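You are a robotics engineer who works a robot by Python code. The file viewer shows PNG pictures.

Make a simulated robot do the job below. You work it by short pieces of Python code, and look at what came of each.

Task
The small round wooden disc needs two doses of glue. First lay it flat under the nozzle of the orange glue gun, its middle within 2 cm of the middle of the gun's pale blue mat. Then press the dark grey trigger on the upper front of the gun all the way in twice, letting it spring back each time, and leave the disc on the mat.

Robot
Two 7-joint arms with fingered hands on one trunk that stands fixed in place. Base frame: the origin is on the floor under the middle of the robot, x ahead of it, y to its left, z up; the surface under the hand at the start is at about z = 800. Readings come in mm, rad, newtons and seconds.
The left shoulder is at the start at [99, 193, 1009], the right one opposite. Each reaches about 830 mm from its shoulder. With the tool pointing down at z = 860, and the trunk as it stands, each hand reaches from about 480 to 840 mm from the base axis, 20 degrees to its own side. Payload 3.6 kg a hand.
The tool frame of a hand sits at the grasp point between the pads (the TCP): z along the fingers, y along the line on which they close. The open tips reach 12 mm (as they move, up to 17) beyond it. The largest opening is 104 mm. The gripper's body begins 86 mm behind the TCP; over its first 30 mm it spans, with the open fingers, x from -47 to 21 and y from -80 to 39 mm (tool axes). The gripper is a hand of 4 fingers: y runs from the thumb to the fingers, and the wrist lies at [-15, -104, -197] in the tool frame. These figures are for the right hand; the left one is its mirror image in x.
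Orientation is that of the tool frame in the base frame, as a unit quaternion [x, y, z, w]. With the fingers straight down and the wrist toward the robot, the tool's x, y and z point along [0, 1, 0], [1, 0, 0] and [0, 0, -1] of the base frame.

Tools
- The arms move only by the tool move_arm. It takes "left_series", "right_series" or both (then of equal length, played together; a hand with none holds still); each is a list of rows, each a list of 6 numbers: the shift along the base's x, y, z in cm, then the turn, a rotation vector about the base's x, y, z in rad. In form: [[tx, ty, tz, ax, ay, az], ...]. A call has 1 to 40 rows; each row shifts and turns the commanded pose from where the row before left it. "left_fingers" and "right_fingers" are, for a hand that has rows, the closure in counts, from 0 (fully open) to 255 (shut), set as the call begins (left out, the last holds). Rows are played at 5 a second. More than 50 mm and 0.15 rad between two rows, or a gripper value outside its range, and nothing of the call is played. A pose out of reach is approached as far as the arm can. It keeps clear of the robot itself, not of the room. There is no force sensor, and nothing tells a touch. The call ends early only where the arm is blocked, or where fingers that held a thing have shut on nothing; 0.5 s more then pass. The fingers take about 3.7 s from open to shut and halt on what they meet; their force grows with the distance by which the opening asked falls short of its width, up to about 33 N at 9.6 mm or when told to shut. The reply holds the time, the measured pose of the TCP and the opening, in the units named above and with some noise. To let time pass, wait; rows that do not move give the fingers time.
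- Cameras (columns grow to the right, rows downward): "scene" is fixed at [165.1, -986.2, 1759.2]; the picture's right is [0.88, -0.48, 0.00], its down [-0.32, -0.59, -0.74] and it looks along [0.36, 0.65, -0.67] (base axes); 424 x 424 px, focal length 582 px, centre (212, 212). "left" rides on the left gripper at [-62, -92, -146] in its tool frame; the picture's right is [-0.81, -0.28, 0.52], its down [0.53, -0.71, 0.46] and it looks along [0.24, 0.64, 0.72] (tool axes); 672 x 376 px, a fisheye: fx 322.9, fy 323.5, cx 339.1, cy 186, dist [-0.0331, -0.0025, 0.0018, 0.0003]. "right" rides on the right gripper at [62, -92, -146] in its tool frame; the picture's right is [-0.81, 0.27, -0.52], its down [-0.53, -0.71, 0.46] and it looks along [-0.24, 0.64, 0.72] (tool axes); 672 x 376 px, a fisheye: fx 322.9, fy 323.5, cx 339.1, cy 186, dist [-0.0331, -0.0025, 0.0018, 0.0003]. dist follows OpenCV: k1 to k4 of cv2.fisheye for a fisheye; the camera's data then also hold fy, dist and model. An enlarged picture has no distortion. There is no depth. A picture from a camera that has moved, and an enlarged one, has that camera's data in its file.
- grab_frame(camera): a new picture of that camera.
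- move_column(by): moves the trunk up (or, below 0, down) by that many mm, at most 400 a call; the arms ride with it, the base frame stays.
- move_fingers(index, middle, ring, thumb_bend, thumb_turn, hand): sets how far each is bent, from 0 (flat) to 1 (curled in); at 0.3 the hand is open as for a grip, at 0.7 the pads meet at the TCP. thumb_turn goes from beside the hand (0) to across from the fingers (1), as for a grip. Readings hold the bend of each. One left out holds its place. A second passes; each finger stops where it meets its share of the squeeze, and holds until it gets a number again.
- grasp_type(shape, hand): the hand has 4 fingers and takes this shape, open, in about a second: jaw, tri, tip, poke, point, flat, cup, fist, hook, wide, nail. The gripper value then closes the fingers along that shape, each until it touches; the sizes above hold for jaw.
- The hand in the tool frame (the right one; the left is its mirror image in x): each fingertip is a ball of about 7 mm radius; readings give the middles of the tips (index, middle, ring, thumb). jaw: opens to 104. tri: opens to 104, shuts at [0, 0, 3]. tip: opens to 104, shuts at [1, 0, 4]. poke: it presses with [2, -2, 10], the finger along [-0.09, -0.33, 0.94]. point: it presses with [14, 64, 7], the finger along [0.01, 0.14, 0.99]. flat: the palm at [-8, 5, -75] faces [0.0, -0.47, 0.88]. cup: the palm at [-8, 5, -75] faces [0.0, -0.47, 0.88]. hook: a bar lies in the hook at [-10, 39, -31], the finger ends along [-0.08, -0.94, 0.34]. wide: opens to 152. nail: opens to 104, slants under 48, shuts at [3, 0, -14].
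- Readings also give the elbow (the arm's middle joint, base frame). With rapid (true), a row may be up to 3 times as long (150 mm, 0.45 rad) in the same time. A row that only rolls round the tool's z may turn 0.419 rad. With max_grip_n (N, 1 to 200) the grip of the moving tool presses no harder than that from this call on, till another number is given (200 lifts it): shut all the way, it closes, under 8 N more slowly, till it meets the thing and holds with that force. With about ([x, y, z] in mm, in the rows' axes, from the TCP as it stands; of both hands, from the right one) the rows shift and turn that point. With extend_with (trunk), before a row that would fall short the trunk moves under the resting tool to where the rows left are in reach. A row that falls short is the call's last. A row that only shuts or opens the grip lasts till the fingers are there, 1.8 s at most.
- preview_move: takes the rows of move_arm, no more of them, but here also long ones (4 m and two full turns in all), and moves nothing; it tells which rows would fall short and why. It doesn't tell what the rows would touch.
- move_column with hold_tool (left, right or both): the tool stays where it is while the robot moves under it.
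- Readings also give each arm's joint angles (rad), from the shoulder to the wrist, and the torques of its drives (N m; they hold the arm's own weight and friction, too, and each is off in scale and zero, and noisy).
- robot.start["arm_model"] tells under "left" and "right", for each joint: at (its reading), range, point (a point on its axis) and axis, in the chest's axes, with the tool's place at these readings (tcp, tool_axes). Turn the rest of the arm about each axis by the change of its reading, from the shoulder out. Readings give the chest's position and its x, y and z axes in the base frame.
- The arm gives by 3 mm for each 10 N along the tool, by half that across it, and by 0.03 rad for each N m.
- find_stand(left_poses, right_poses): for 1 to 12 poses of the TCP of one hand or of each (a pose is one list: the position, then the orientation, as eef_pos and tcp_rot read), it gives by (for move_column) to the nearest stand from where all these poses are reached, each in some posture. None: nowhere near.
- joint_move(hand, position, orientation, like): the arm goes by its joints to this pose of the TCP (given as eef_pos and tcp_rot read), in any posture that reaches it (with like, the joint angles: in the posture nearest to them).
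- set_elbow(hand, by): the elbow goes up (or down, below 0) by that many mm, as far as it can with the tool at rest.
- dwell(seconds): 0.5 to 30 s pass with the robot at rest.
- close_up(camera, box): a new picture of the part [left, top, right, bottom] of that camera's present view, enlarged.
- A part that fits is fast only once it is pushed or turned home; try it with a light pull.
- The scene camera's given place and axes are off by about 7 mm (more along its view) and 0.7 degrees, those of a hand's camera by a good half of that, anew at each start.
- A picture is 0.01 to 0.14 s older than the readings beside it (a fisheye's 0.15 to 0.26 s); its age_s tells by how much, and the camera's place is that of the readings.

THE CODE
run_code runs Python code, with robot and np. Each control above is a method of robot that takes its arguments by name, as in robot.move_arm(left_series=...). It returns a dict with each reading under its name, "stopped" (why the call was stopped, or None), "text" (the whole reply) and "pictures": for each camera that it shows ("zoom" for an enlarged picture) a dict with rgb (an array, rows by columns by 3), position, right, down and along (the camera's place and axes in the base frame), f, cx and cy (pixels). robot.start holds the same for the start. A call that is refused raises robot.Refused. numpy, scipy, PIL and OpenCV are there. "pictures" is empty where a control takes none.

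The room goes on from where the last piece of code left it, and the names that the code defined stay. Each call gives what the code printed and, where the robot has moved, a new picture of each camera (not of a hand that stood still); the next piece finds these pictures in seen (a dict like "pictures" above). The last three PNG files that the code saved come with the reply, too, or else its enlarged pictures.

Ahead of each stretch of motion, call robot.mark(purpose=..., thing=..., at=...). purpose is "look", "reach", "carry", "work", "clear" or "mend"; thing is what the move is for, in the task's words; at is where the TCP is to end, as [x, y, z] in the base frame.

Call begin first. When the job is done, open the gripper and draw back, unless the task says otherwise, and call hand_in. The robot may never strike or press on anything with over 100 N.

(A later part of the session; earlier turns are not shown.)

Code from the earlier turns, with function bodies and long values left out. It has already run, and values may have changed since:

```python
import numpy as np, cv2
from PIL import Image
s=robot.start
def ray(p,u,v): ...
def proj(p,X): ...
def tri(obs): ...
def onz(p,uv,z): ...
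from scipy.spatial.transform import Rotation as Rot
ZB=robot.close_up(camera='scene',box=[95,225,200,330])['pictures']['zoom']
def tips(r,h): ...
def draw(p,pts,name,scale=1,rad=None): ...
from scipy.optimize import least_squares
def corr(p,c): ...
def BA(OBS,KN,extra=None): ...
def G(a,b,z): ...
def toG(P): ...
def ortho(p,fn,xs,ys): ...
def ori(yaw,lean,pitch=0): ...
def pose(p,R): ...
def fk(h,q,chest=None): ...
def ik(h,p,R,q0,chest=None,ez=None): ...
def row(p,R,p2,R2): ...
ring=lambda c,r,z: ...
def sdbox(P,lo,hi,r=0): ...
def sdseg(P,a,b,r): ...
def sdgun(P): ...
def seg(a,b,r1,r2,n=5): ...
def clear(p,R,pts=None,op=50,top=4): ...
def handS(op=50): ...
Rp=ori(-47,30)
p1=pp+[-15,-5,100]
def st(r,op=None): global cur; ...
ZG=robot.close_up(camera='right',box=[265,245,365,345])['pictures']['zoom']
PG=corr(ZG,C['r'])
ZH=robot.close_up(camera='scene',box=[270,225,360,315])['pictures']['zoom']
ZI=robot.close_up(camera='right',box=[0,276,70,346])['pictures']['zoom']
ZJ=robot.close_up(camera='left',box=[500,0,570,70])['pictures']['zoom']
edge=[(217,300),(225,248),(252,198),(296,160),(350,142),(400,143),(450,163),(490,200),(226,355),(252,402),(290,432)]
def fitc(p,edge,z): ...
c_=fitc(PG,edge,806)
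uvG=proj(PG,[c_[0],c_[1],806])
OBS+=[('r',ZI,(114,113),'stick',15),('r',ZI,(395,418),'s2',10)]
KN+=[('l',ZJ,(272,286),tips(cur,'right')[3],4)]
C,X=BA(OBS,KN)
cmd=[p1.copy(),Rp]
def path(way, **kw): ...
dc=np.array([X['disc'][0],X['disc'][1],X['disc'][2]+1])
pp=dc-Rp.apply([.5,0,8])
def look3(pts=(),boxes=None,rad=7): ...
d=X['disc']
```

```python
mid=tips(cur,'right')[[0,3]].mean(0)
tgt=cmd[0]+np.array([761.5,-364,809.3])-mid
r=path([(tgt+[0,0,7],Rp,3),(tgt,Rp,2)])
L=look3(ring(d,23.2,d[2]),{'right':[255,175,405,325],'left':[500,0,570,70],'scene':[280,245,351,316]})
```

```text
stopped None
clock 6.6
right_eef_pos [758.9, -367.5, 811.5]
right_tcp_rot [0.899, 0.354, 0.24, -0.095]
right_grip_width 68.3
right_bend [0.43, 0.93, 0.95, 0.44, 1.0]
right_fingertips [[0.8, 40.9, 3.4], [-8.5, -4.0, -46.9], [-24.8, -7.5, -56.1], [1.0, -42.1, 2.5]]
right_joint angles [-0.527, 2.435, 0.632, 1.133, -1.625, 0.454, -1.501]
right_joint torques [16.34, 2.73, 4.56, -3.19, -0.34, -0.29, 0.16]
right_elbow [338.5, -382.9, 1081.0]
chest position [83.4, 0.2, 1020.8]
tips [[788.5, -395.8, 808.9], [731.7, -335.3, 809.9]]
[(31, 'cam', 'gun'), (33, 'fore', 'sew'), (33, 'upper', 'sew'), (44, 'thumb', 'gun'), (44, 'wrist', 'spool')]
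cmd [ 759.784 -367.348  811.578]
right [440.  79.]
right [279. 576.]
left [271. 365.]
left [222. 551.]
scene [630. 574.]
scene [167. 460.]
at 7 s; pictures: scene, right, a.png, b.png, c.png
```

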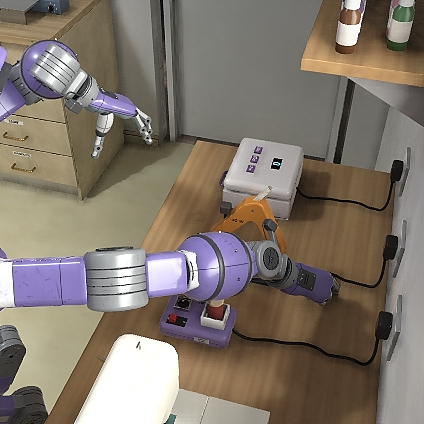

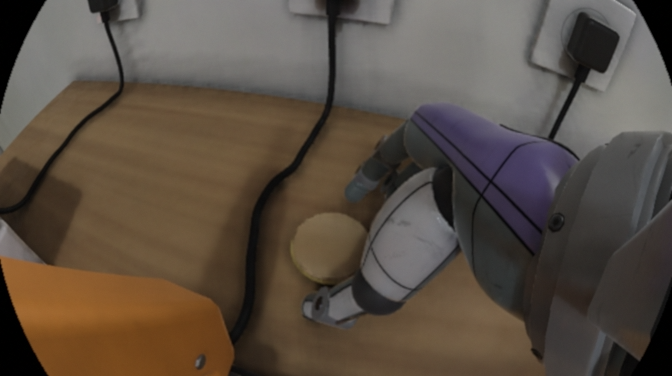

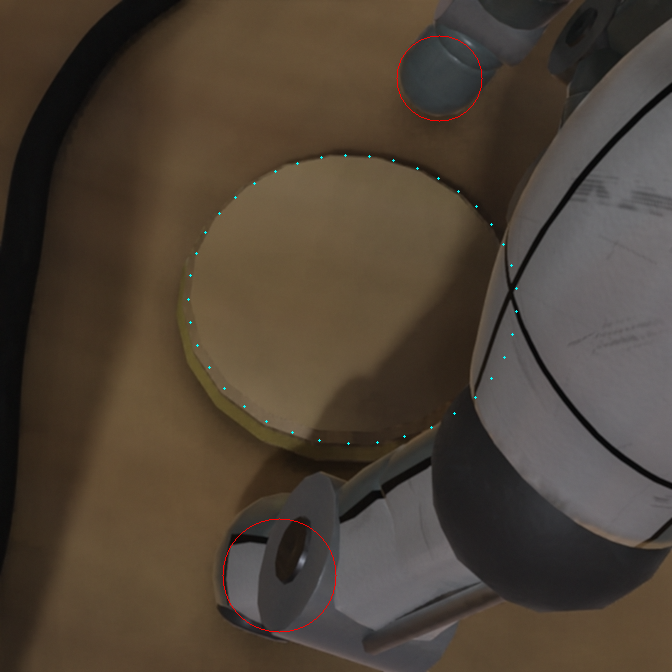

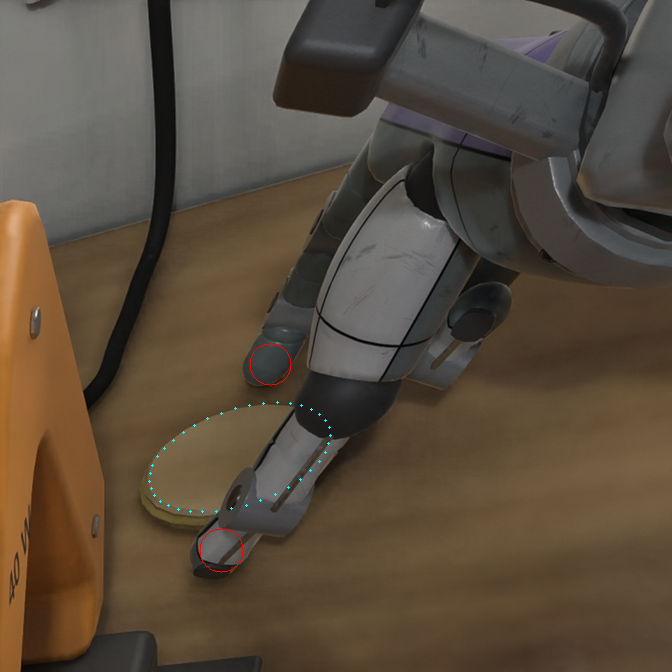

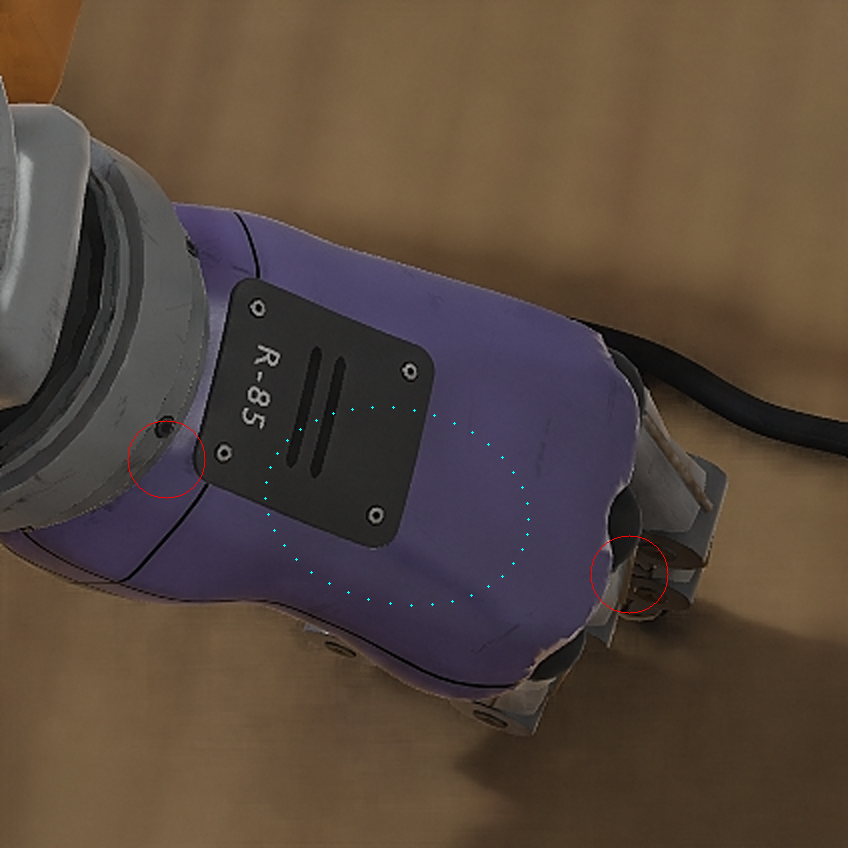

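```python
r=path([(cmd[0],Rp,1)],right_fingers=255,max_grip_n=5)
L=look3(ring(d,23.2,d[2]),{'right':[255,175,405,325],'left':[500,0,570,70]})
```

```text
stopped None
clock 8.7
right_eef_pos [758.4, -366.9, 811.9]
right_tcp_rot [0.899, 0.354, 0.24, -0.096]
right_grip_width 41.6
right_bend [0.55, 0.96, 0.98, 0.53, 1.0]
right_fingertips [[0.7, 25.1, 3.5], [-8.8, -4.0, -51.2], [-24.8, -6.7, -60.6], [1.4, -31.5, 3.5]]
right_joint angles [-0.525, 2.435, 0.632, 1.134, -1.623, 0.456, -1.501]
right_joint torques [15.37, 2.52, 4.7, -3.24, -0.38, -0.26, 0.13]
right_elbow [337.0, -383.7, 1080.6]
chest position [83.2, 0.2, 1020.8]
tips [[777.2, -383.6, 809.1], [739.1, -341.8, 809.7]]
[(31, 'cam', 'gun'), (33, 'fore', 'sew'), (33, 'upper', 'sew'), (45, 'cam', 'stick'), (45, 'wrist', 'spool')]
cmd [ 759.784 -367.348  811.578]
right [415. 154.]
right [298. 494.]
left [261. 401.]
left [224. 528.]
at 9 s; pictures: scene, right, a.png, b.png
```

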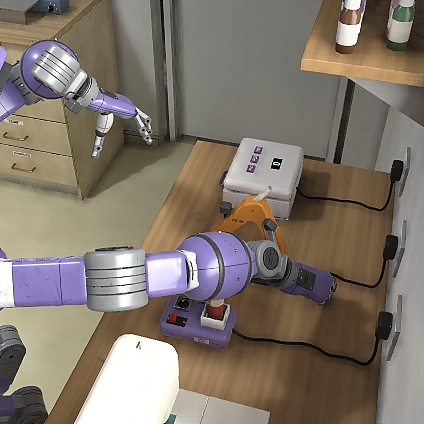

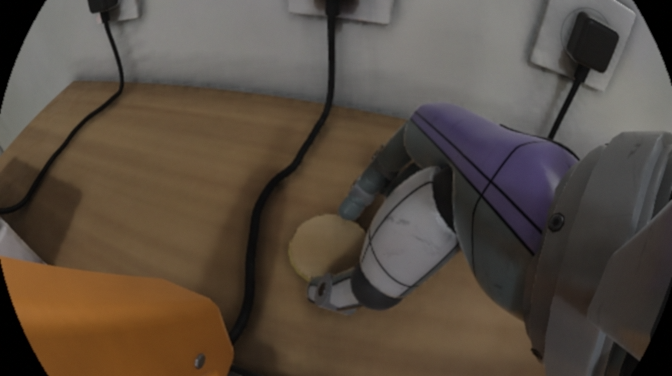

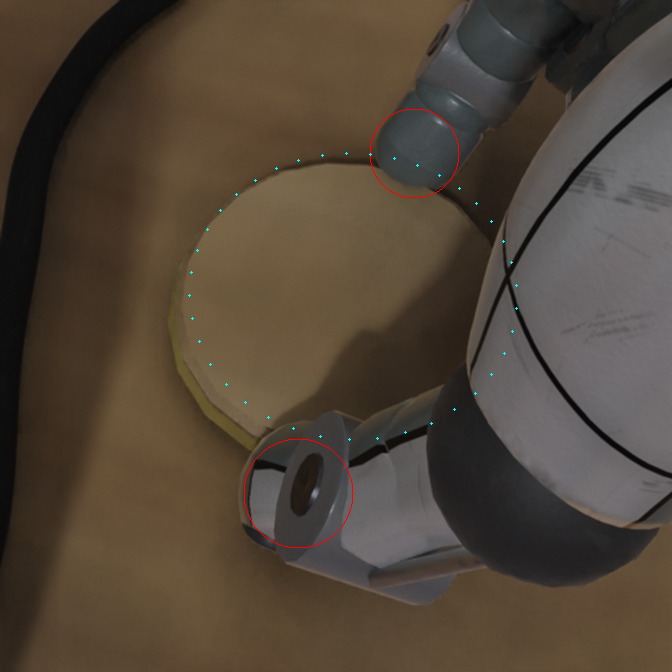

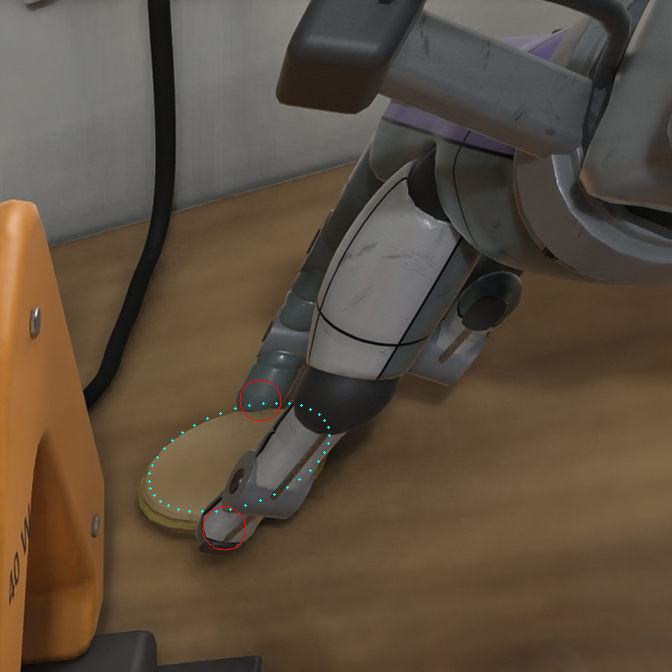

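```python
mc=np.mean([X[k] for k in X if k.startswith('mat')],0);O=np.array([mc[0],mc[1],0]);print(mc,toG(X['noz']))
robot.mark(purpose='carry',thing='small round wooden disc',at=G(-8,-3,821).round().tolist())
zpick=cur['right_eef_pos'][2]
r=path([(cmd[0]+[0,0,12],Rp,2),(cmd[0]+[0,0,30],Rp,2)])
L=look3([],{'right':[255,175,405,325],'left':[500,0,570,70]})
```

```text
[ 621.883 -171.646  811.954] [-10.015  -0.335 837.375]
stopped stopped in row 4 (right hand): the held thing left the tool; the commanded pose is now the measured one
clock 9.9
right_eef_pos [758.8, -367.4, 841.7]
right_tcp_rot [0.899, 0.355, 0.24, -0.094]
right_grip_width 20.1
right_bend [0.62, 0.93, 0.95, 0.61, 1.0]
right_fingertips [[-0.3, 15.5, 4.2], [-9.1, -3.5, -46.1], [-24.9, -6.4, -55.5], [-0.2, -19.8, 2.8]]
right_joint angles [-0.471, 2.426, 0.648, 1.14, -1.567, 0.508, -1.574]
right_joint torques [17.21, 2.96, 5.83, -3.74, -0.2, -0.45, 0.14]
right_elbow [331.4, -381.7, 1095.4]
chest position [83.5, 0.1, 1020.8]
tips [[770.7, -377.5, 837.9], [746.2, -352.1, 839.1]]
[(34, 'cam', 'stick'), (35, 'fore', 'sew'), (35, 'upper', 'sew'), (36, 'cam', 'gun'), (56, 'thumb', 'gun')]
cmd [ 759.784 -367.348  841.578]
right [393. 211.]
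right [329. 419.]
left [262. 338.]
left [243. 417.]
at 10 s; pictures: scene, right, a.png, b.png
```

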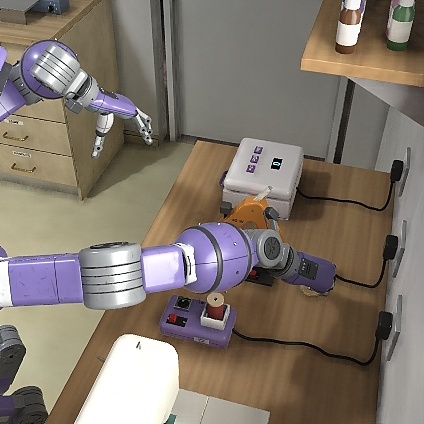

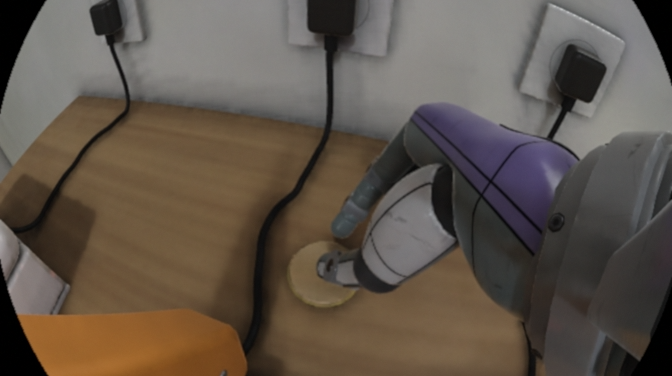

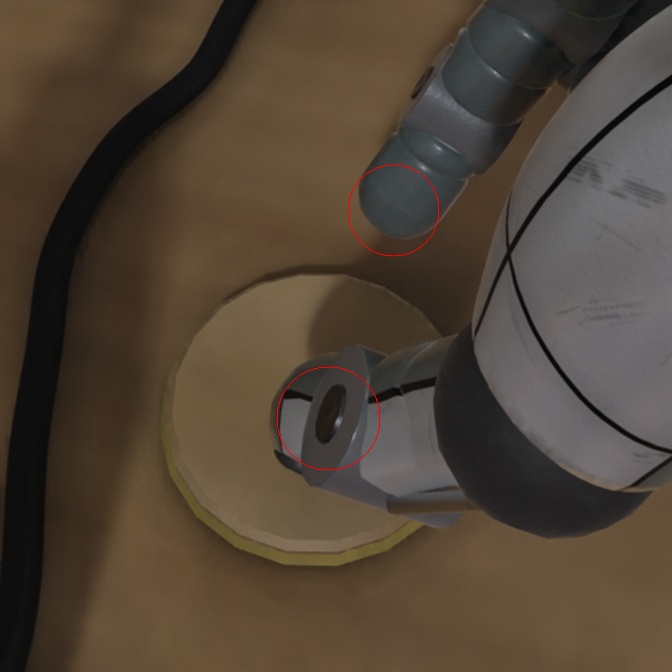

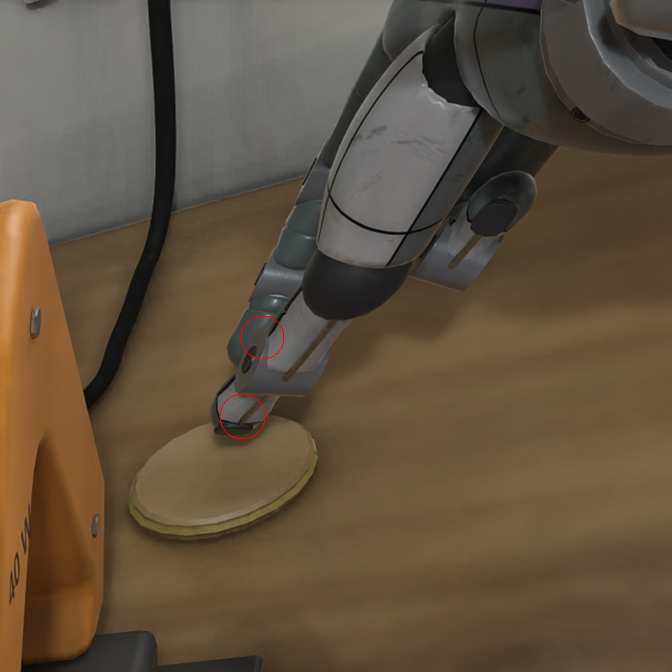

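```python
cmd=[np.array(cur['right_eef_pos']),Rot.from_quat(cur['right_tcp_rot'])]
Ls=[L]
edge=[(172,420),(183,365),(211,322),(252,291),(301,275),(351,278),(398,298),(436,332),(182,467),(212,508),(258,534),(310,541),(360,530)]
for zz in(807,809):print(fitc(corr(L['right'],C['r']),edge,zz),onz(corr(L['left'],C['l']),(224,467),zz))
def handS(op=50):
    h=op/2+7
    return {'index':seg((3,h,TZ),(4,h+10,TZ-12),7,8,3)+seg((4,h+10,TZ-12),(6,h+14,-42),8,9,3)+seg((6,h+14,-42),(10,28,-72),9,11),'thumb':seg((3,-h,TZ),(2,-h-14,TZ-14),7,9,3)+seg((2,-h-14,TZ-14),(2,-h-18,-55),9,11,3)+seg((2,-h-18,-55),(4,-45,-90),13,17),
    'curl':seg((-10,30,-26),(-9,3,-28),10,9)+seg((-28,28,-30),(-26,3,-36),10,9),
    'palm':seg((8,22,-78),(6,-55,-125),14,18)+seg((-32,22,-78),(-28,-55,-125),15,20),'flange':seg((-15,-55,-130),(-15,-75,-157),36,38),'cam':[(np.array([64,-98,-153]),21),(np.array([35,-100,-165]),18)]}
TZ=-13
qc=np.array(cur['right_joint angles'])
for lean in(0,10,20):
    for yaw in(10,0,-10,-20,-30,-40):
        R=ori(yaw,lean);p=np.array([760,-358,810])-R.apply([3,0,TZ]);q,e=ik('right',p,R,qc,ez=1085);pts=fk('right',q)[2]
        print(lean,yaw,round(e,1),q.round(2),pts[3].round(),clear(p,R,pts,58,3))
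for lean in(10,20):
    for yaw in(-70,-85,-100):
      for a,b in[(-10,0),(-11,-7)]:
        R=ori(yaw,lean);p=G(a,b,819)-R.apply([3,0,TZ]);q,e=ik('right',p,R,np.array([-.6,2.5,1.1,1.9,-2.2,1.5,-.3]),ez=1085);pts=fk('right',q)[2]
        print(lean,yaw,a,b,round(e,1),q.round(2),clear(p,R,pts,50,3))
```

```text
[ 762.946 -360.399   22.919] [ 763.725 -360.899  807.   ]
[ 762.101 -359.885   22.685] [ 761.826 -359.365  809.   ]
0 10 37.7 [-0.85  2.37  1.35  0.97 -1.56  0.77 -3.  ] [ 344. -390. 1019.] [(29, 'fore', 'sew'), (29, 'upper', 'sew'), (39, 'fore', 'spool')]
0 0 7.7 [-0.87  2.46  1.38  0.78 -1.52  0.83 -3.  ] [ 360. -367. 1014.] [(24, 'cam', 'gun'), (41, 'fore', 'spool'), (48, 'cam', 'stick')]
0 -10 0.2 [-0.69  2.57  0.83  0.77 -1.18  0.69 -2.81] [ 370. -345. 1052.] [(4, 'cam', 'gun'), (32, 'cam', 'stick'), (40, 'thumb', 'gun')]
0 -20 0.2 [-0.7   2.57  0.91  0.81 -1.44  0.77 -2.48] [ 371. -344. 1050.] [(-16, 'cam', 'gun'), (21, 'cam', 'stick'), (32, 'thumb', 'gun')]
0 -30 0.4 [-0.77  2.57  1.1   0.8  -1.71  0.92 -2.24] [ 375. -341. 1037.] [(-25, 'cam', 'gun'), (19, 'cam', 'stick'), (21, 'wrist', 'gun')]
0 -40 3.4 [-0.91  2.57  1.48  0.79 -2.05  1.14 -2.09] [ 377. -339. 1008.] [(-18, 'cam', 'gun'), (5, 'wrist', 'gun'), (14, 'wrist', 'stick')]
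10 10 40.6 [-0.6   2.57  0.28  0.75 -2.86 -0.66 -0.87] [ 361. -356. 1065.] [(47, 'fore', 'spool'), (61, 'cam', 'gun'), (67, 'fore', 'sew')]
10 0 21.0 [-0.98  2.4   1.63  0.82 -1.55  0.87 -3.  ] [ 349. -382.  994.] [(31, 'fore', 'spool'), (38, 'fore', 'sew'), (38, 'upper', 'sew')]
10 -10 0.3 [-0.71  2.54  0.82  0.71 -0.87  0.65 -3.  ] [ 367. -353. 1045.] [(26, 'cam', 'gun'), (48, 'fore', 'spool'), (50, 'cam', 'stick')]
10 -20 0.1 [-0.63  2.57  0.65  0.83 -0.98  0.58 -2.64] [ 366. -348. 1064.] [(8, 'cam', 'gun'), (35, 'cam', 'stick'), (43, 'thumb', 'gun')]
10 -30 0.1 [-0.62  2.57  0.69  0.89 -1.28  0.64 -2.24] [ 366. -347. 1067.] [(-10, 'cam', 'gun'), (24, 'cam', 'stick'), (34, 'thumb', 'gun')]
10 -40 0.1 [-0.65  2.57  0.8   0.91 -1.53  0.77 -1.94] [ 368. -345. 1062.] [(-13, 'cam', 'gun'), (21, 'cam', 'stick'), (25, 'thumb', 'gun')]
20 10 34.5 [-0.71  2.57  0.38  0.57 -2.86 -0.85 -0.78] [ 367. -354. 1037.] [(40, 'fore', 'spool'), (70, 'thumb', 'gun'), (71, 'fore', 'sew')]
20 0 26.3 [-0.65  2.57  0.32  0.69 -2.86 -0.69 -0.64] [ 364. -355. 1053.] [(41, 'fore', 'spool'), (64, 'thumb', 'gun'), (67, 'cam', 'gun')]
20 -10 2.2 [-0.99  2.44  1.61  0.65 -1.34  0.84 -3.  ] [ 356. -373.  991.] [(25, 'fore', 'spool'), (49, 'fore', 'sew'), (49, 'upper', 'sew')]
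20 -20 0.1 [-0.6   2.57  0.47  0.82 -0.43  0.47 -2.96] [ 363. -352. 1068.] [(34, 'cam', 'gun'), (47, 'fore', 'spool'), (48, 'thumb', 'gun')]
20 -30 0.0 [-0.55  2.57  0.47  0.94 -0.86  0.41 -2.41] [ 360. -352. 1080.] [(17, 'cam', 'gun'), (40, 'thumb', 'gun'), (42, 'cam', 'stick')]
20 -40 0.0 [-0.54  2.57  0.52  1.01 -1.29  0.48 -1.88] [ 360. -351. 1084.] [(1, 'cam', 'gun'), (30, 'cam', 'stick'), (32, 'thumb', 'gun')]
10 -70 -10 0 7.3 [-0.92  2.57  1.54  1.7  -2.16  1.86 -0.82] [(-15, 'palm', 'gun'), (-12, 'index', 'gun'), (0, 'palm', 'noz')]
10 -70 -11 -7 2.4 [-0.88  2.57  1.49  1.71 -2.13  1.85 -0.79] [(-8, 'palm', 'gun'), (-5, 'index', 'gun'), (5, 'palm', 'noz')]
10 -85 -10 0 30.2 [-0.93  2.57  1.56  1.67 -2.09  1.95 -0.61] [(-11, 'palm', 'gun'), (-6, 'index', 'gun'), (3, 'palm', 'noz')]
10 -85 -11 -7 24.8 [-0.93  2.57  1.56  1.68 -2.09  1.96 -0.61] [(-4, 'palm', 'gun'), (1, 'index', 'gun'), (9, 'palm', 'noz')]
10 -100 -10 0 51.0 [-0.92  2.57  1.56  1.63 -1.99  2.01 -0.4 ] [(-8, 'palm', 'gun'), (-2, 'index', 'gun'), (5, 'curl', 'noz')]
10 -100 -11 -7 45.6 [-0.91  2.57  1.54  1.63 -1.97  2.01 -0.39] [(-1, 'palm', 'gun'), (5, 'index', 'gun'), (10, 'curl', 'noz')]
20 -70 -10 0 0.2 [-0.69  2.57  1.2   1.81 -2.09  1.61 -0.54] [(-5, 'palm', 'gun'), (-3, 'index', 'gun'), (7, 'curl', 'noz')]
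20 -70 -11 -7 0.1 [-0.63  2.57  1.13  1.84 -2.05  1.57 -0.51] [(2, 'palm', 'gun'), (4, 'index', 'gun'), (13, 'curl', 'noz')]
20 -85 -10 0 16.0 [-0.96  2.57  1.56  1.75 -2.21  1.93 -0.48] [(-2, 'palm', 'gun'), (2, 'index', 'gun'), (7, 'curl', 'noz')]
20 -85 -11 -7 10.8 [-0.95  2.57  1.55  1.75 -2.2   1.94 -0.47] [(5, 'palm', 'gun'), (9, 'index', 'gun'), (13, 'curl', 'noz')]
20 -100 -10 0 41.3 [-0.95  2.57  1.56  1.71 -2.12  2.01 -0.28] [(1, 'palm', 'gun'), (4, 'index', 'gun'), (7, 'curl', 'noz')]
20 -100 -11 -7 36.0 [-0.94  2.57  1.55  1.71 -2.1   2.01 -0.27] [(7, 'palm', 'gun'), (11, 'index', 'gun'), (13, 'curl', 'noz')]
at 10 s; pictures: none, as the robot has not moved
```

```python
dc=np.array([762.3,-360,808.5])
Rp=ori(-28,20)
robot.mark(purpose='mend',thing='small round wooden disc',at=(dc-Rp.apply([2,0,-10])).round().tolist())
r=robot.grasp_type(shape='nail',hand='right');st(r)
r=path([(dc+[0,0,28]-Rp.apply([2,0,-10]),Rp,8)],right_fingers=112)
L=look3(ring(dc,22.8,dc[2]),{'right':[255,175,405,325],'left':[500,0,570,70],'scene':[280,245,351,316]});Ls.append(L)
```

```text
stopped None
clock 11.3
right_eef_pos [758.8, -367.4, 841.7]
right_tcp_rot [0.899, 0.354, 0.239, -0.095]
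right_grip_width 95.8
right_bend [0.33, 0.93, 0.95, 0.32, 1.0]
right_fingertips [[-0.8, 53.9, 4.4], [-9.1, -3.5, -46.1], [-24.9, -6.4, -55.5], [-0.5, -57.7, 2.3]]
right_joint angles [-0.471, 2.426, 0.648, 1.14, -1.566, 0.508, -1.574]
right_joint torques [17.0, 3.28, 5.84, -3.81, -0.31, -0.52, 0.19]
right_elbow [331.4, -381.7, 1095.4]
chest position [83.5, 0.1, 1020.8]
tips [[796.7, -405.8, 837.4], [720.0, -324.7, 839.5]]
[(28, 'thumb', 'gun'), (35, 'fore', 'sew'), (35, 'upper', 'sew'), (36, 'cam', 'gun'), (37, 'cam', 'stick')]
stopped None
clock 13.4
right_eef_pos [761.8, -359.4, 824.8]
right_tcp_rot [0.845, 0.506, 0.149, -0.09]
right_grip_width 58.8
right_bend [0.51, 0.93, 0.95, 0.38, 1.0]
right_fingertips [[0.1, 36.3, -6.0], [-9.1, -3.5, -46.1], [-25.6, -6.8, -55.3], [0.1, -37.1, -7.2]]
right_joint angles [-0.644, 2.442, 0.899, 0.897, -1.236, 0.623, -2.375]
right_joint torques [17.71, 2.15, 5.74, -3.35, -0.05, -0.63, 0.16]
right_elbow [348.6, -377.0, 1055.9]
chest position [83.4, 0.0, 1020.8]
tips [[792.9, -378.3, 830.4], [728.0, -344.0, 831.6]]
[(28, 'cam', 'gun'), (37, 'cam', 'stick'), (41, 'thumb', 'gun'), (43, 'fore', 'sew'), (43, 'upper', 'sew')]
cmd [ 763.023 -358.64   826.419]
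right [464.  82.]
right [329. 529.]
left [210. 337.]
left [262. 478.]
scene [605. 418.]
scene [190. 418.]
at 13 s; pictures: scene, right, a.png, b.png, c.png
```

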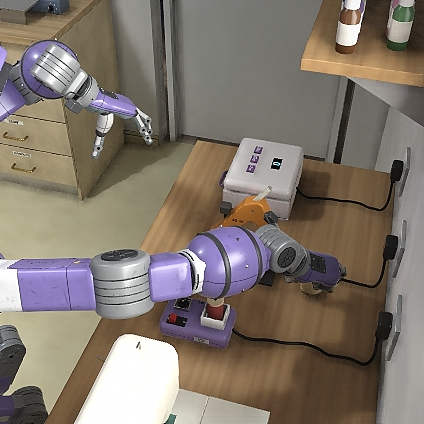

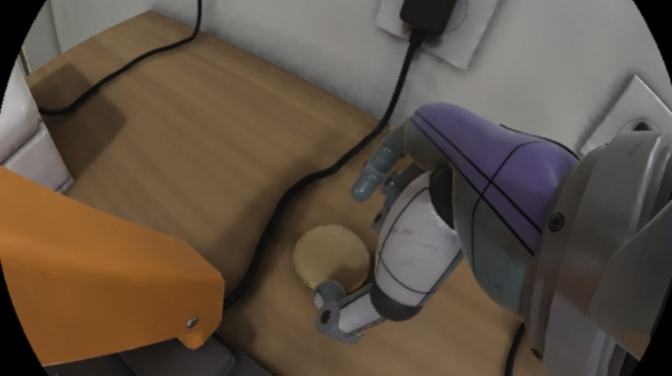

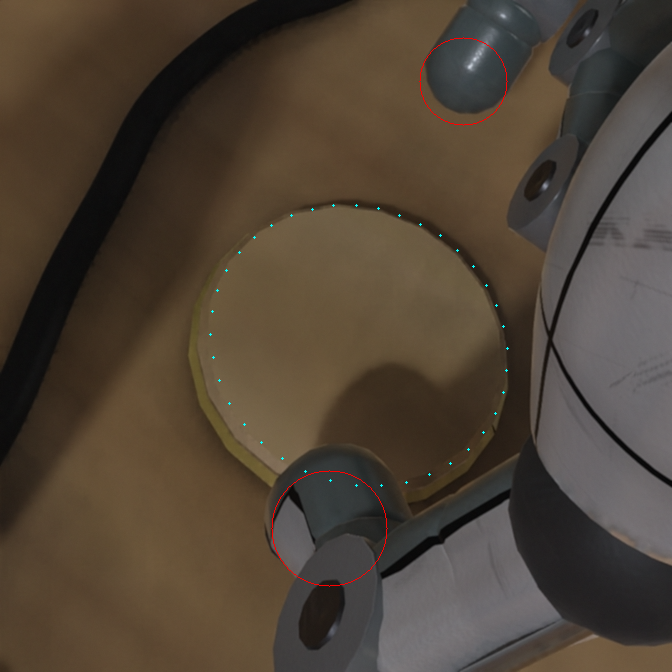

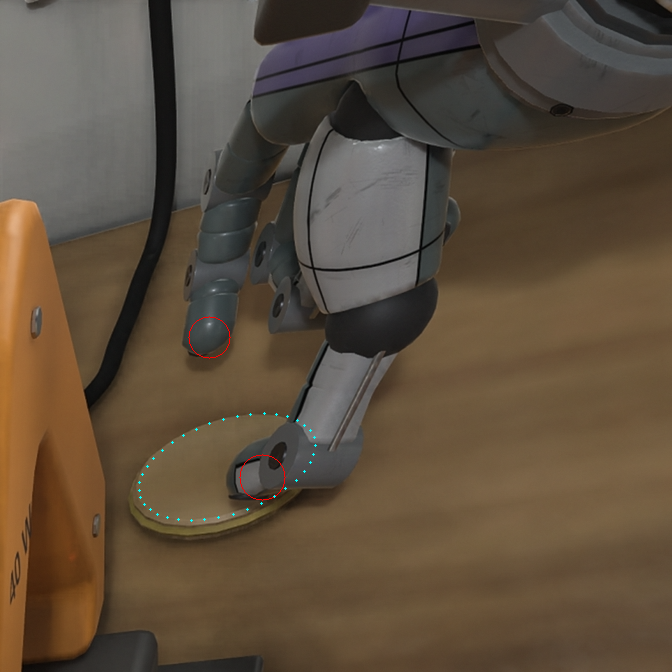

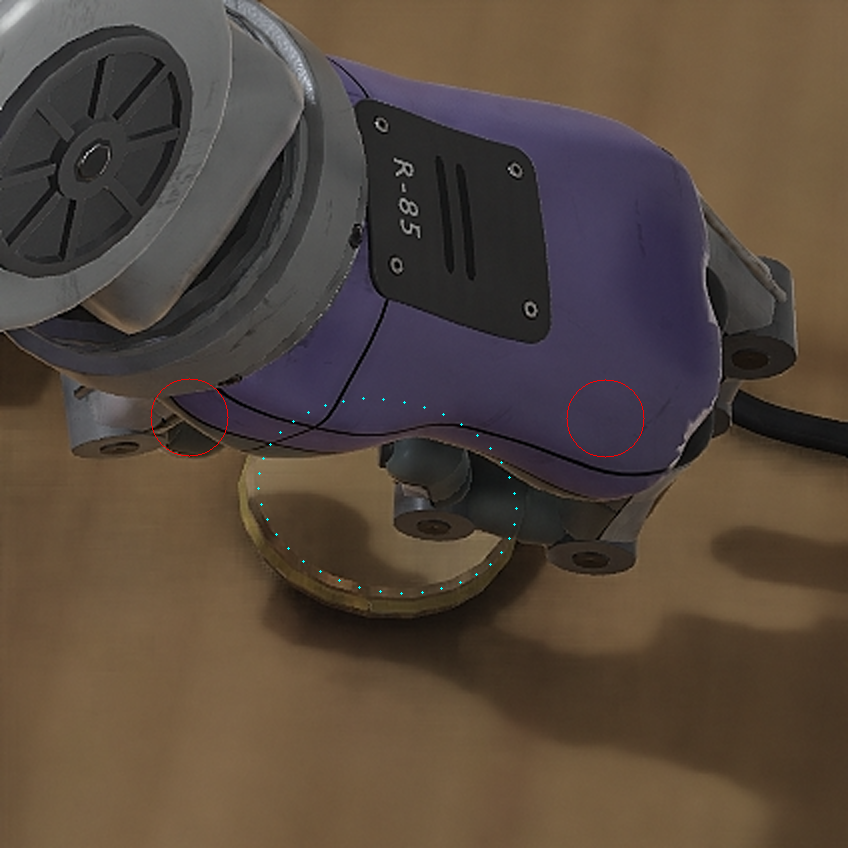

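```python
def intool(p,r):
    R=Rot.from_quat(r['right_tcp_rot']).inv();q=dict(p);q['position']=R.apply(p['position']-np.array(r['right_eef_pos']))
    for k in('right','down','along'):q[k]=R.apply(p[k])
    return q
ringPIP=tri([(intool(corr(ZB,C['s']),s),(308.5,253)),(intool(corr(L['scene'],C['s']),cur),(295,279))]);print(ringPIP)
ringDIP=tri([(intool(corr(ZB,C['s']),s),(237.5,276)),(intool(corr(L['scene'],C['s']),cur),(216,263.5))]);print(ringDIP)
pl,pr=corr(L['left'],C['l']),corr(L['right'],C['r'])
for n,a,b in[('midDIP',(278,303),(541,182)),('midPIP',(262,252),(583,26)),('thumbIP',(279,456),(322,613)),('idx',(207,335),(468,70)),('thumb',(254,470),(335,510)),('disc',(224,467),(358,343))]:
    print(n,tri([(pl,a),(pr,b)]),tri([(intool(pl,cur),a),(intool(pr,cur),b)])[0])
Rm=Rot.from_quat(cur['right_tcp_rot'])
print(Rm.apply(ringPIP[0]+[0,0,7.5])+cur['right_eef_pos'],Rm.apply(ringDIP[0]+[0,0,7])+cur['right_eef_pos'])
edge=[(208,340),(218,283),(250,240),(295,213),(345,204),(397,212),(450,243),(488,284),(506,340),(502,395),(478,440),(440,468),(222,392),(255,440)]
print(fitc(pr,edge,808.5))
```

```text
(array([-36.43 ,  26.72 , -33.098]), [2.0, 2.0])
(array([-27.507,   1.704, -25.008]), [1.7, 1.7])
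midDIP (array([ 758.214, -371.533,  857.659]), [0.3, 0.3]) [ -0.374   2.521 -35.119]
midPIP (array([ 784.103, -386.948,  854.92 ]), [0.0, 0.0]) [ -2.59   32.624 -33.052]
thumbIP (array([ 714.43 , -337.109,  850.112]), [0.0, 0.0]) [  6.114 -52.316 -24.641]
idx (array([ 796.54 , -380.296,  828.58 ]), [0.2, 0.2]) [-0.591 40.485 -4.297]
thumb (array([ 729.915, -343.908,  833.831]), [0.8, 0.8]) [  1.775 -35.434  -8.916]
disc (array([ 760.562, -358.505,  810.331]), [0.2, 0.2]) [-4.767 -1.495 13.664]
[ 765.079 -409.925  836.325] [ 748.203 -388.432  832.286]
[ 762.437 -359.865   22.973]
at 13 s; pictures: none, as the robot has not moved
```

```python
TZ=-8
mid=tips(cur,'right')[[0,3]].mean(0)
tgt=cmd[0]+np.array([761.8,-359.6,808.3])-mid
r=path([(tgt+[0,0,6],Rp,2),(tgt,Rp,2)])
L=look3(ring(dc,22.8,dc[2]),{'right':[255,175,405,325],'left':[500,15,560,75]});Ls.append(L)
```

```text
stopped None
clock 14.6
right_eef_pos [764.7, -357.0, 803.3]
right_tcp_rot [0.845, 0.505, 0.149, -0.09]
right_grip_width 58.8
right_bend [0.51, 0.93, 0.95, 0.38, 1.0]
right_fingertips [[0.1, 36.3, -6.0], [-9.1, -3.5, -46.1], [-25.6, -6.8, -55.3], [0.1, -37.1, -7.2]]
right_joint angles [-0.686, 2.456, 0.892, 0.883, -1.234, 0.581, -2.368]
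right_joint torques [18.42, 1.81, 5.09, -2.97, -0.18, -0.73, 0.23]
right_elbow [355.0, -373.1, 1051.6]
chest position [83.5, 0.1, 1020.8]
tips [[795.8, -375.9, 808.9], [730.9, -341.5, 810.2]]
[(20, 'cam', 'gun'), (39, 'thumb', 'gun'), (42, 'cam', 'stick'), (45, 'fore', 'spool'), (48, 'fore', 'sew')]
cmd [ 764.392 -357.113  803.684]
right [455.  72.]
right [317. 519.]
left [252. 298.]
left [313. 475.]
at 15 s; pictures: scene, right, a.png, b.png
```

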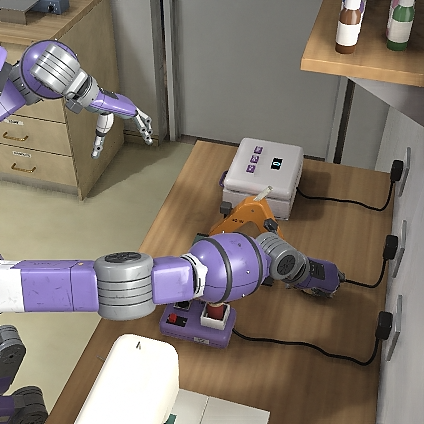

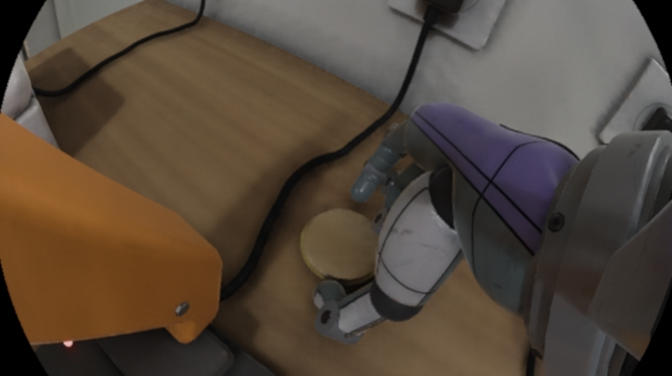

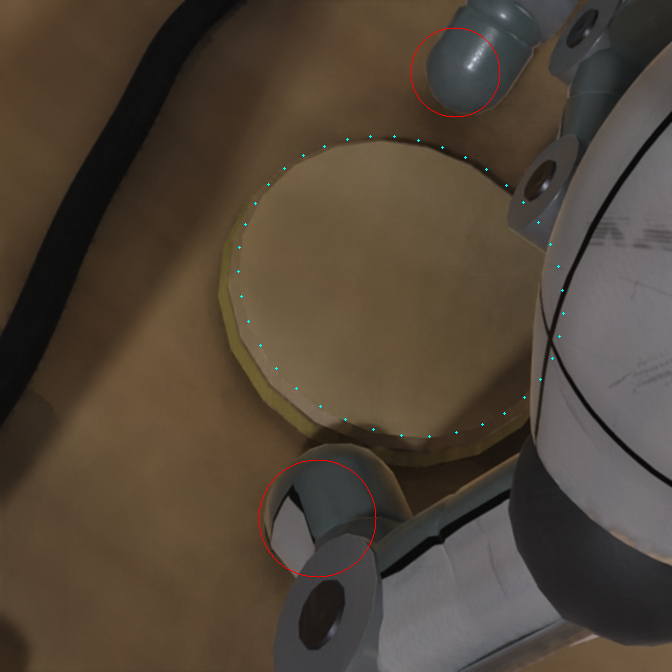

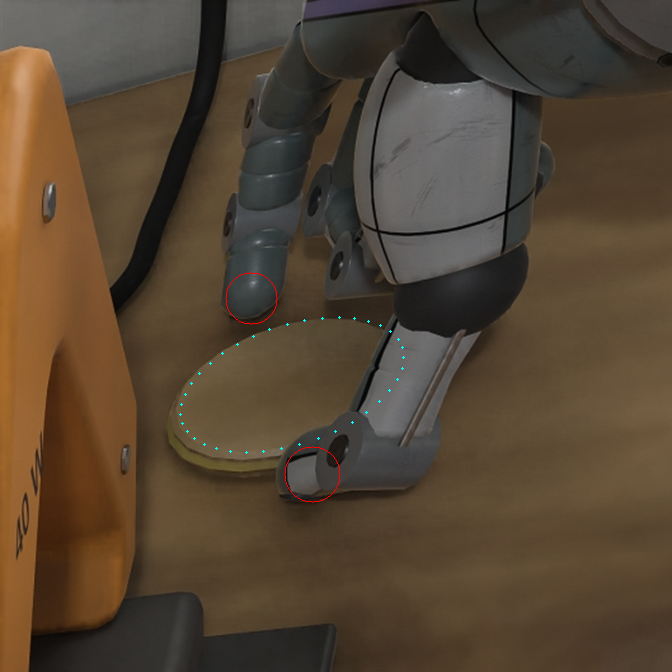

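```python
base=np.array(cur['right_joint torques'])
for i in range(3):
    r=path([(cmd[0]+([-1,-1,-2.5] if i==0 else [0,0,-2]),Rp,1)])
    dt=np.array(r['right_joint torques'])-base;print('dt',dt)
    if dt[5]>0.4 or dt[0]<-3:break
L=look3(ring(dc,22.8,dc[2]),{'right':[255,175,405,325],'left':[500,15,560,75]});Ls.append(L)
```

```text
stopped None
clock 15.3
right_eef_pos [764.5, -357.9, 803.2]
right_tcp_rot [0.845, 0.505, 0.15, -0.09]
right_grip_width 58.6
right_bend [0.51, 0.93, 0.95, 0.38, 1.0]
right_fingertips [[0.1, 36.3, -6.0], [-9.1, -3.5, -46.1], [-25.6, -6.8, -55.3], [1.0, -36.4, -6.9]]
right_joint angles [-0.688, 2.452, 0.892, 0.883, -1.232, 0.579, -2.372]
right_joint torques [15.88, 0.47, 4.27, -2.62, -0.24, -0.22, 0.04]
right_elbow [350.7, -375.0, 1049.2]
chest position [83.3, 0.3, 1020.8]
tips [[795.5, -376.8, 808.8], [731.8, -341.9, 810.0]]
[(21, 'cam', 'gun'), (40, 'thumb', 'gun'), (43, 'cam', 'stick'), (44, 'fore', 'spool'), (47, 'fore', 'sew')]
cmd [ 763.392 -358.113  801.184]
dt [-2.54 -1.34 -0.82  0.35 -0.06  0.51 -0.19]
right [458.  70.]
right [314. 508.]
left [256. 296.]
left [312. 472.]
at 15 s; pictures: scene, a.png, b.png
```

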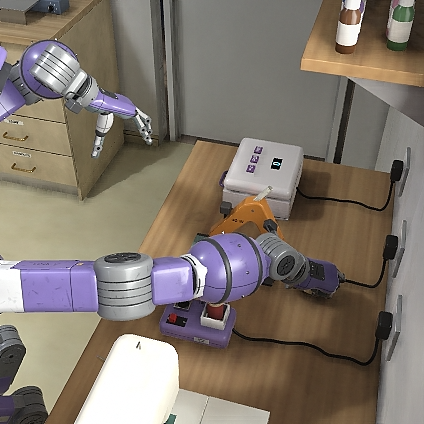

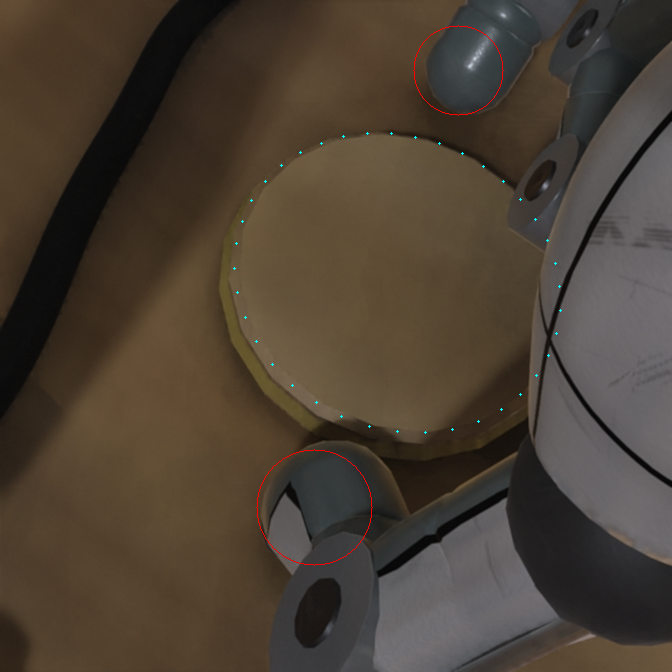

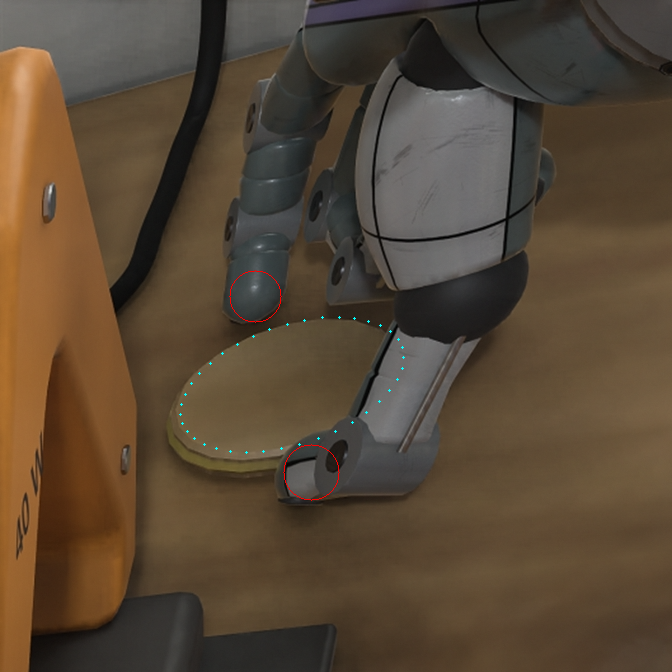

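```python
x0=np.array([np.sin(np.radians(28)),np.cos(np.radians(28)),0])
Rp2=Rot.from_rotvec(x0*np.radians(1.0))*Rp
t=cmd[0]+[0,0,-3.5]
r=path([(t,Rp2,3),(t,Rp2,3)],right_fingers=255,max_grip_n=5)
L=look3(ring(dc,22.8,dc[2]),{'right':[255,175,405,325],'left':[500,15,560,75]});Ls.append(L)
```

```text
stopped None
clock 17.0
right_eef_pos [763.3, -358.5, 798.5]
right_tcp_rot [0.846, 0.505, 0.145, -0.097]
right_grip_width 41.6
right_bend [0.64, 0.97, 0.99, 0.42, 1.0]
right_fingertips [[1.5, 27.7, -13.4], [-8.7, -4.3, -53.3], [-24.8, -7.2, -60.6], [1.7, -29.6, -15.2]]
right_joint angles [-0.71, 2.461, 0.913, 0.848, -1.204, 0.6, -2.409]
right_joint torques [16.72, 1.55, 4.33, -2.4, -0.17, -0.41, 0.19]
right_elbow [352.6, -369.7, 1045.6]
chest position [83.2, 0.2, 1020.8]
tips [[786.4, -374.5, 811.1], [735.7, -347.8, 813.9]]
[(22, 'cam', 'gun'), (41, 'fore', 'spool'), (46, 'cam', 'stick'), (46, 'thumb', 'gun'), (51, 'fore', 'sew')]
cmd [ 763.392 -358.113  797.684]
right [470.  87.]
right [367. 441.]
left [273. 306.]
left [324. 437.]
at 17 s; pictures: scene, right, a.png, b.png
```

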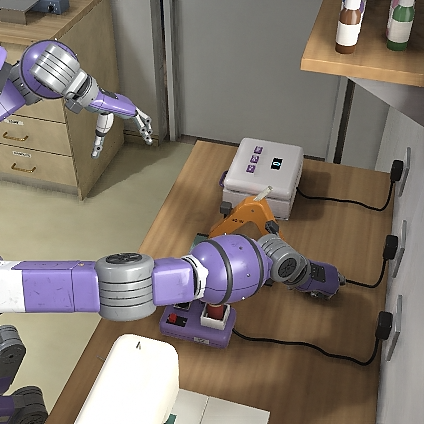

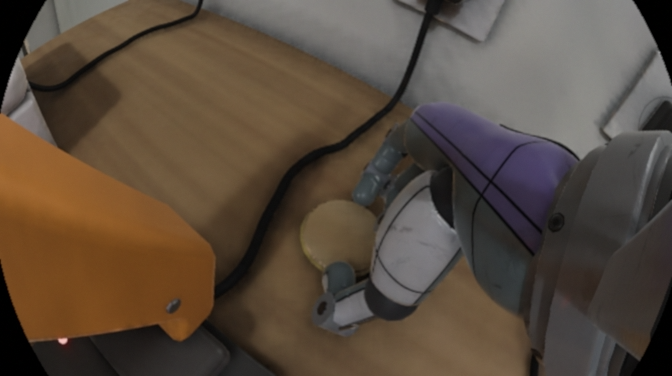

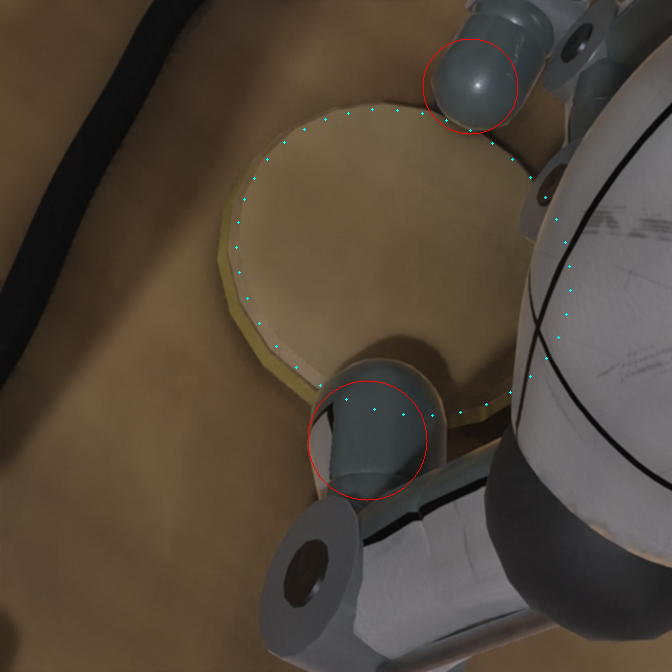

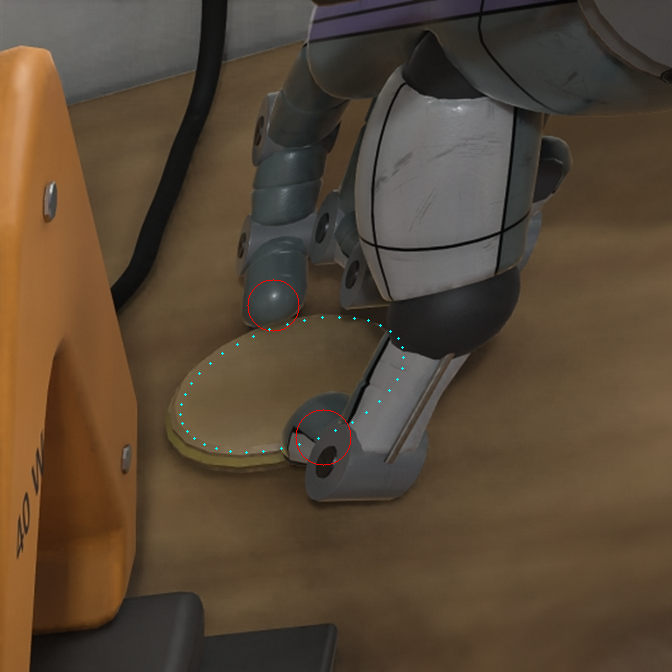

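```python
def bright(Zx,fn,g=0.6,sc=1):
    im=(255*(Zx['rgb']/255.)**g);im=np.clip((im-im.min())*255/(np.percentile(im,99.8)-im.min()),0,255).astype(np.uint8)
    Image.fromarray(cv2.resize(im,None,fx=sc,fy=sc,interpolation=cv2.INTER_CUBIC)).save(fn)
cu=lambda c,b:robot.close_up(camera=c,box=b)['pictures']['zoom']
bright(cu('left',[515,30,550,65]),'a.png');bright(cu('right',[292,182,402,292]),'b.png');bright(cu('scene',[290,262,345,317]),'c.png',sc=2)
```

```text
at 17 s; pictures: a.png, b.png, c.png
```

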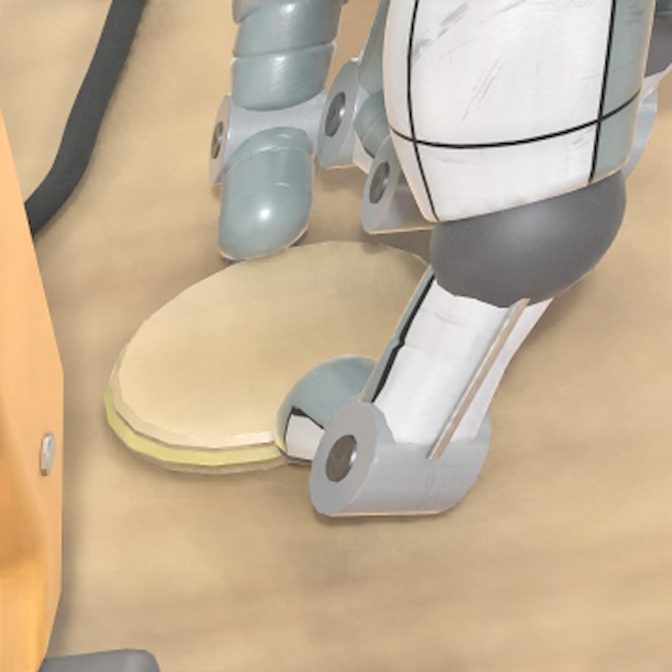

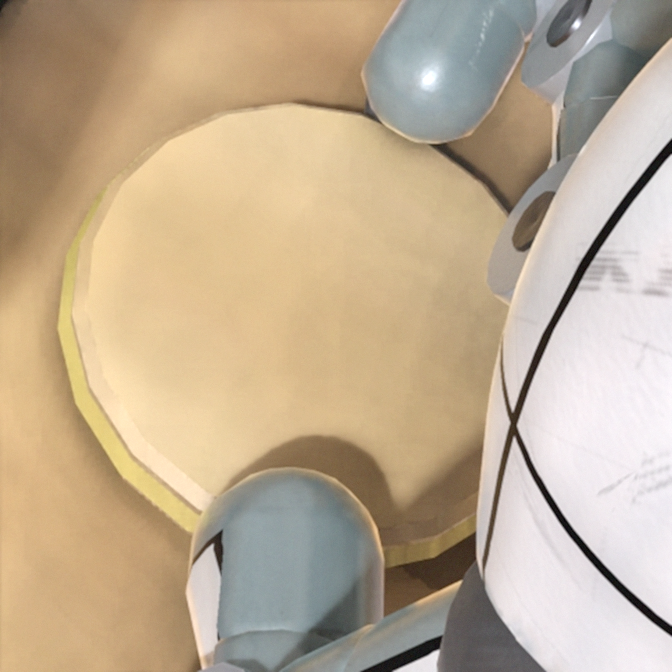

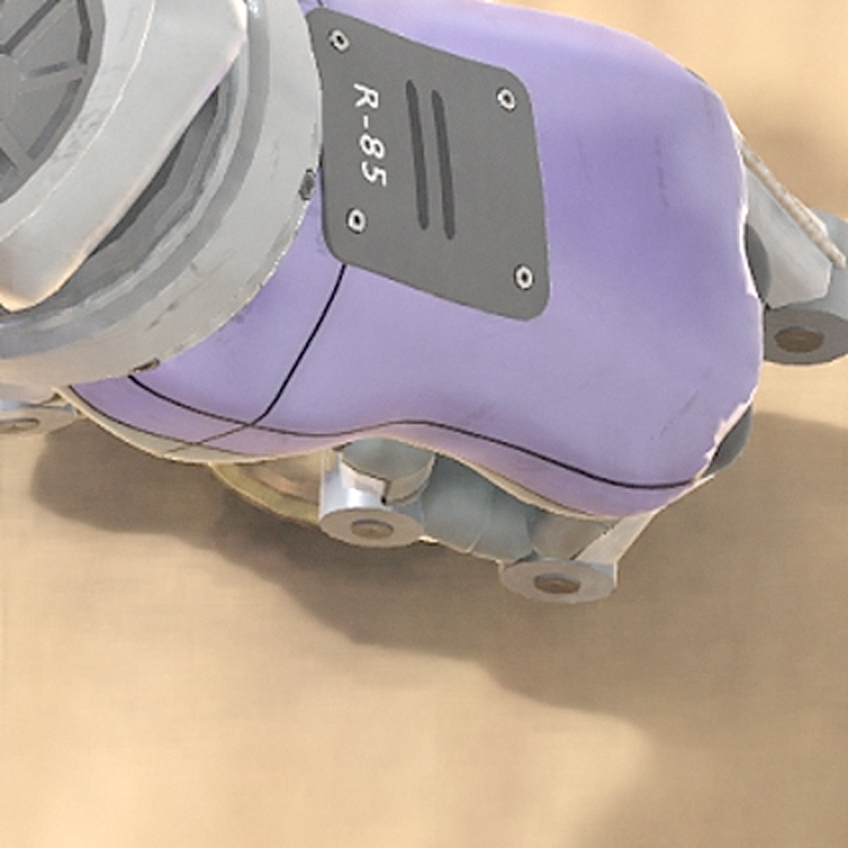

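```python
robot.mark(purpose='carry',thing='small round wooden disc',at=G(-8,-3,808).round().tolist())
pickstate=cur;Rp=Rp2
r=path([(cmd[0]+[0,0,10],Rp,2),(cmd[0]+[0,0,24],Rp,2)])
L=look3([],{'right':[255,175,405,325],'left':[500,15,560,75],'scene':[280,245,351,316]});Ls.append(L)
```

```text
stopped None
clock 18.3
right_eef_pos [765.0, -357.3, 821.1]
right_tcp_rot [0.846, 0.505, 0.145, -0.097]
right_grip_width 41.2
right_bend [0.64, 0.99, 1.0, 0.43, 1.0]
right_fingertips [[1.5, 27.7, -13.4], [-9.0, -3.2, -56.9], [-25.0, -5.3, -64.6], [1.6, -28.5, -15.1]]
right_joint angles [-0.663, 2.461, 0.908, 0.857, -1.199, 0.641, -2.409]
right_joint torques [17.7, 2.16, 5.38, -3.28, -0.1, -0.7, 0.18]
right_elbow [349.1, -372.1, 1054.9]
chest position [83.5, 0.1, 1020.8]
tips [[788.1, -373.3, 833.7], [738.4, -347.2, 836.3]]
[(25, 'cam', 'gun'), (36, 'cam', 'stick'), (42, 'thumb', 'gun'), (50, 'fore', 'sew'), (50, 'upper', 'sew')]
cmd [ 763.392 -358.113  821.684]
right [471.  84.]
right [372. 429.]
left [265. 228.]
left [317. 357.]
scene [569. 397.]
scene [252. 391.]
at 18 s; pictures: scene, right, a.png, b.png, c.png
```

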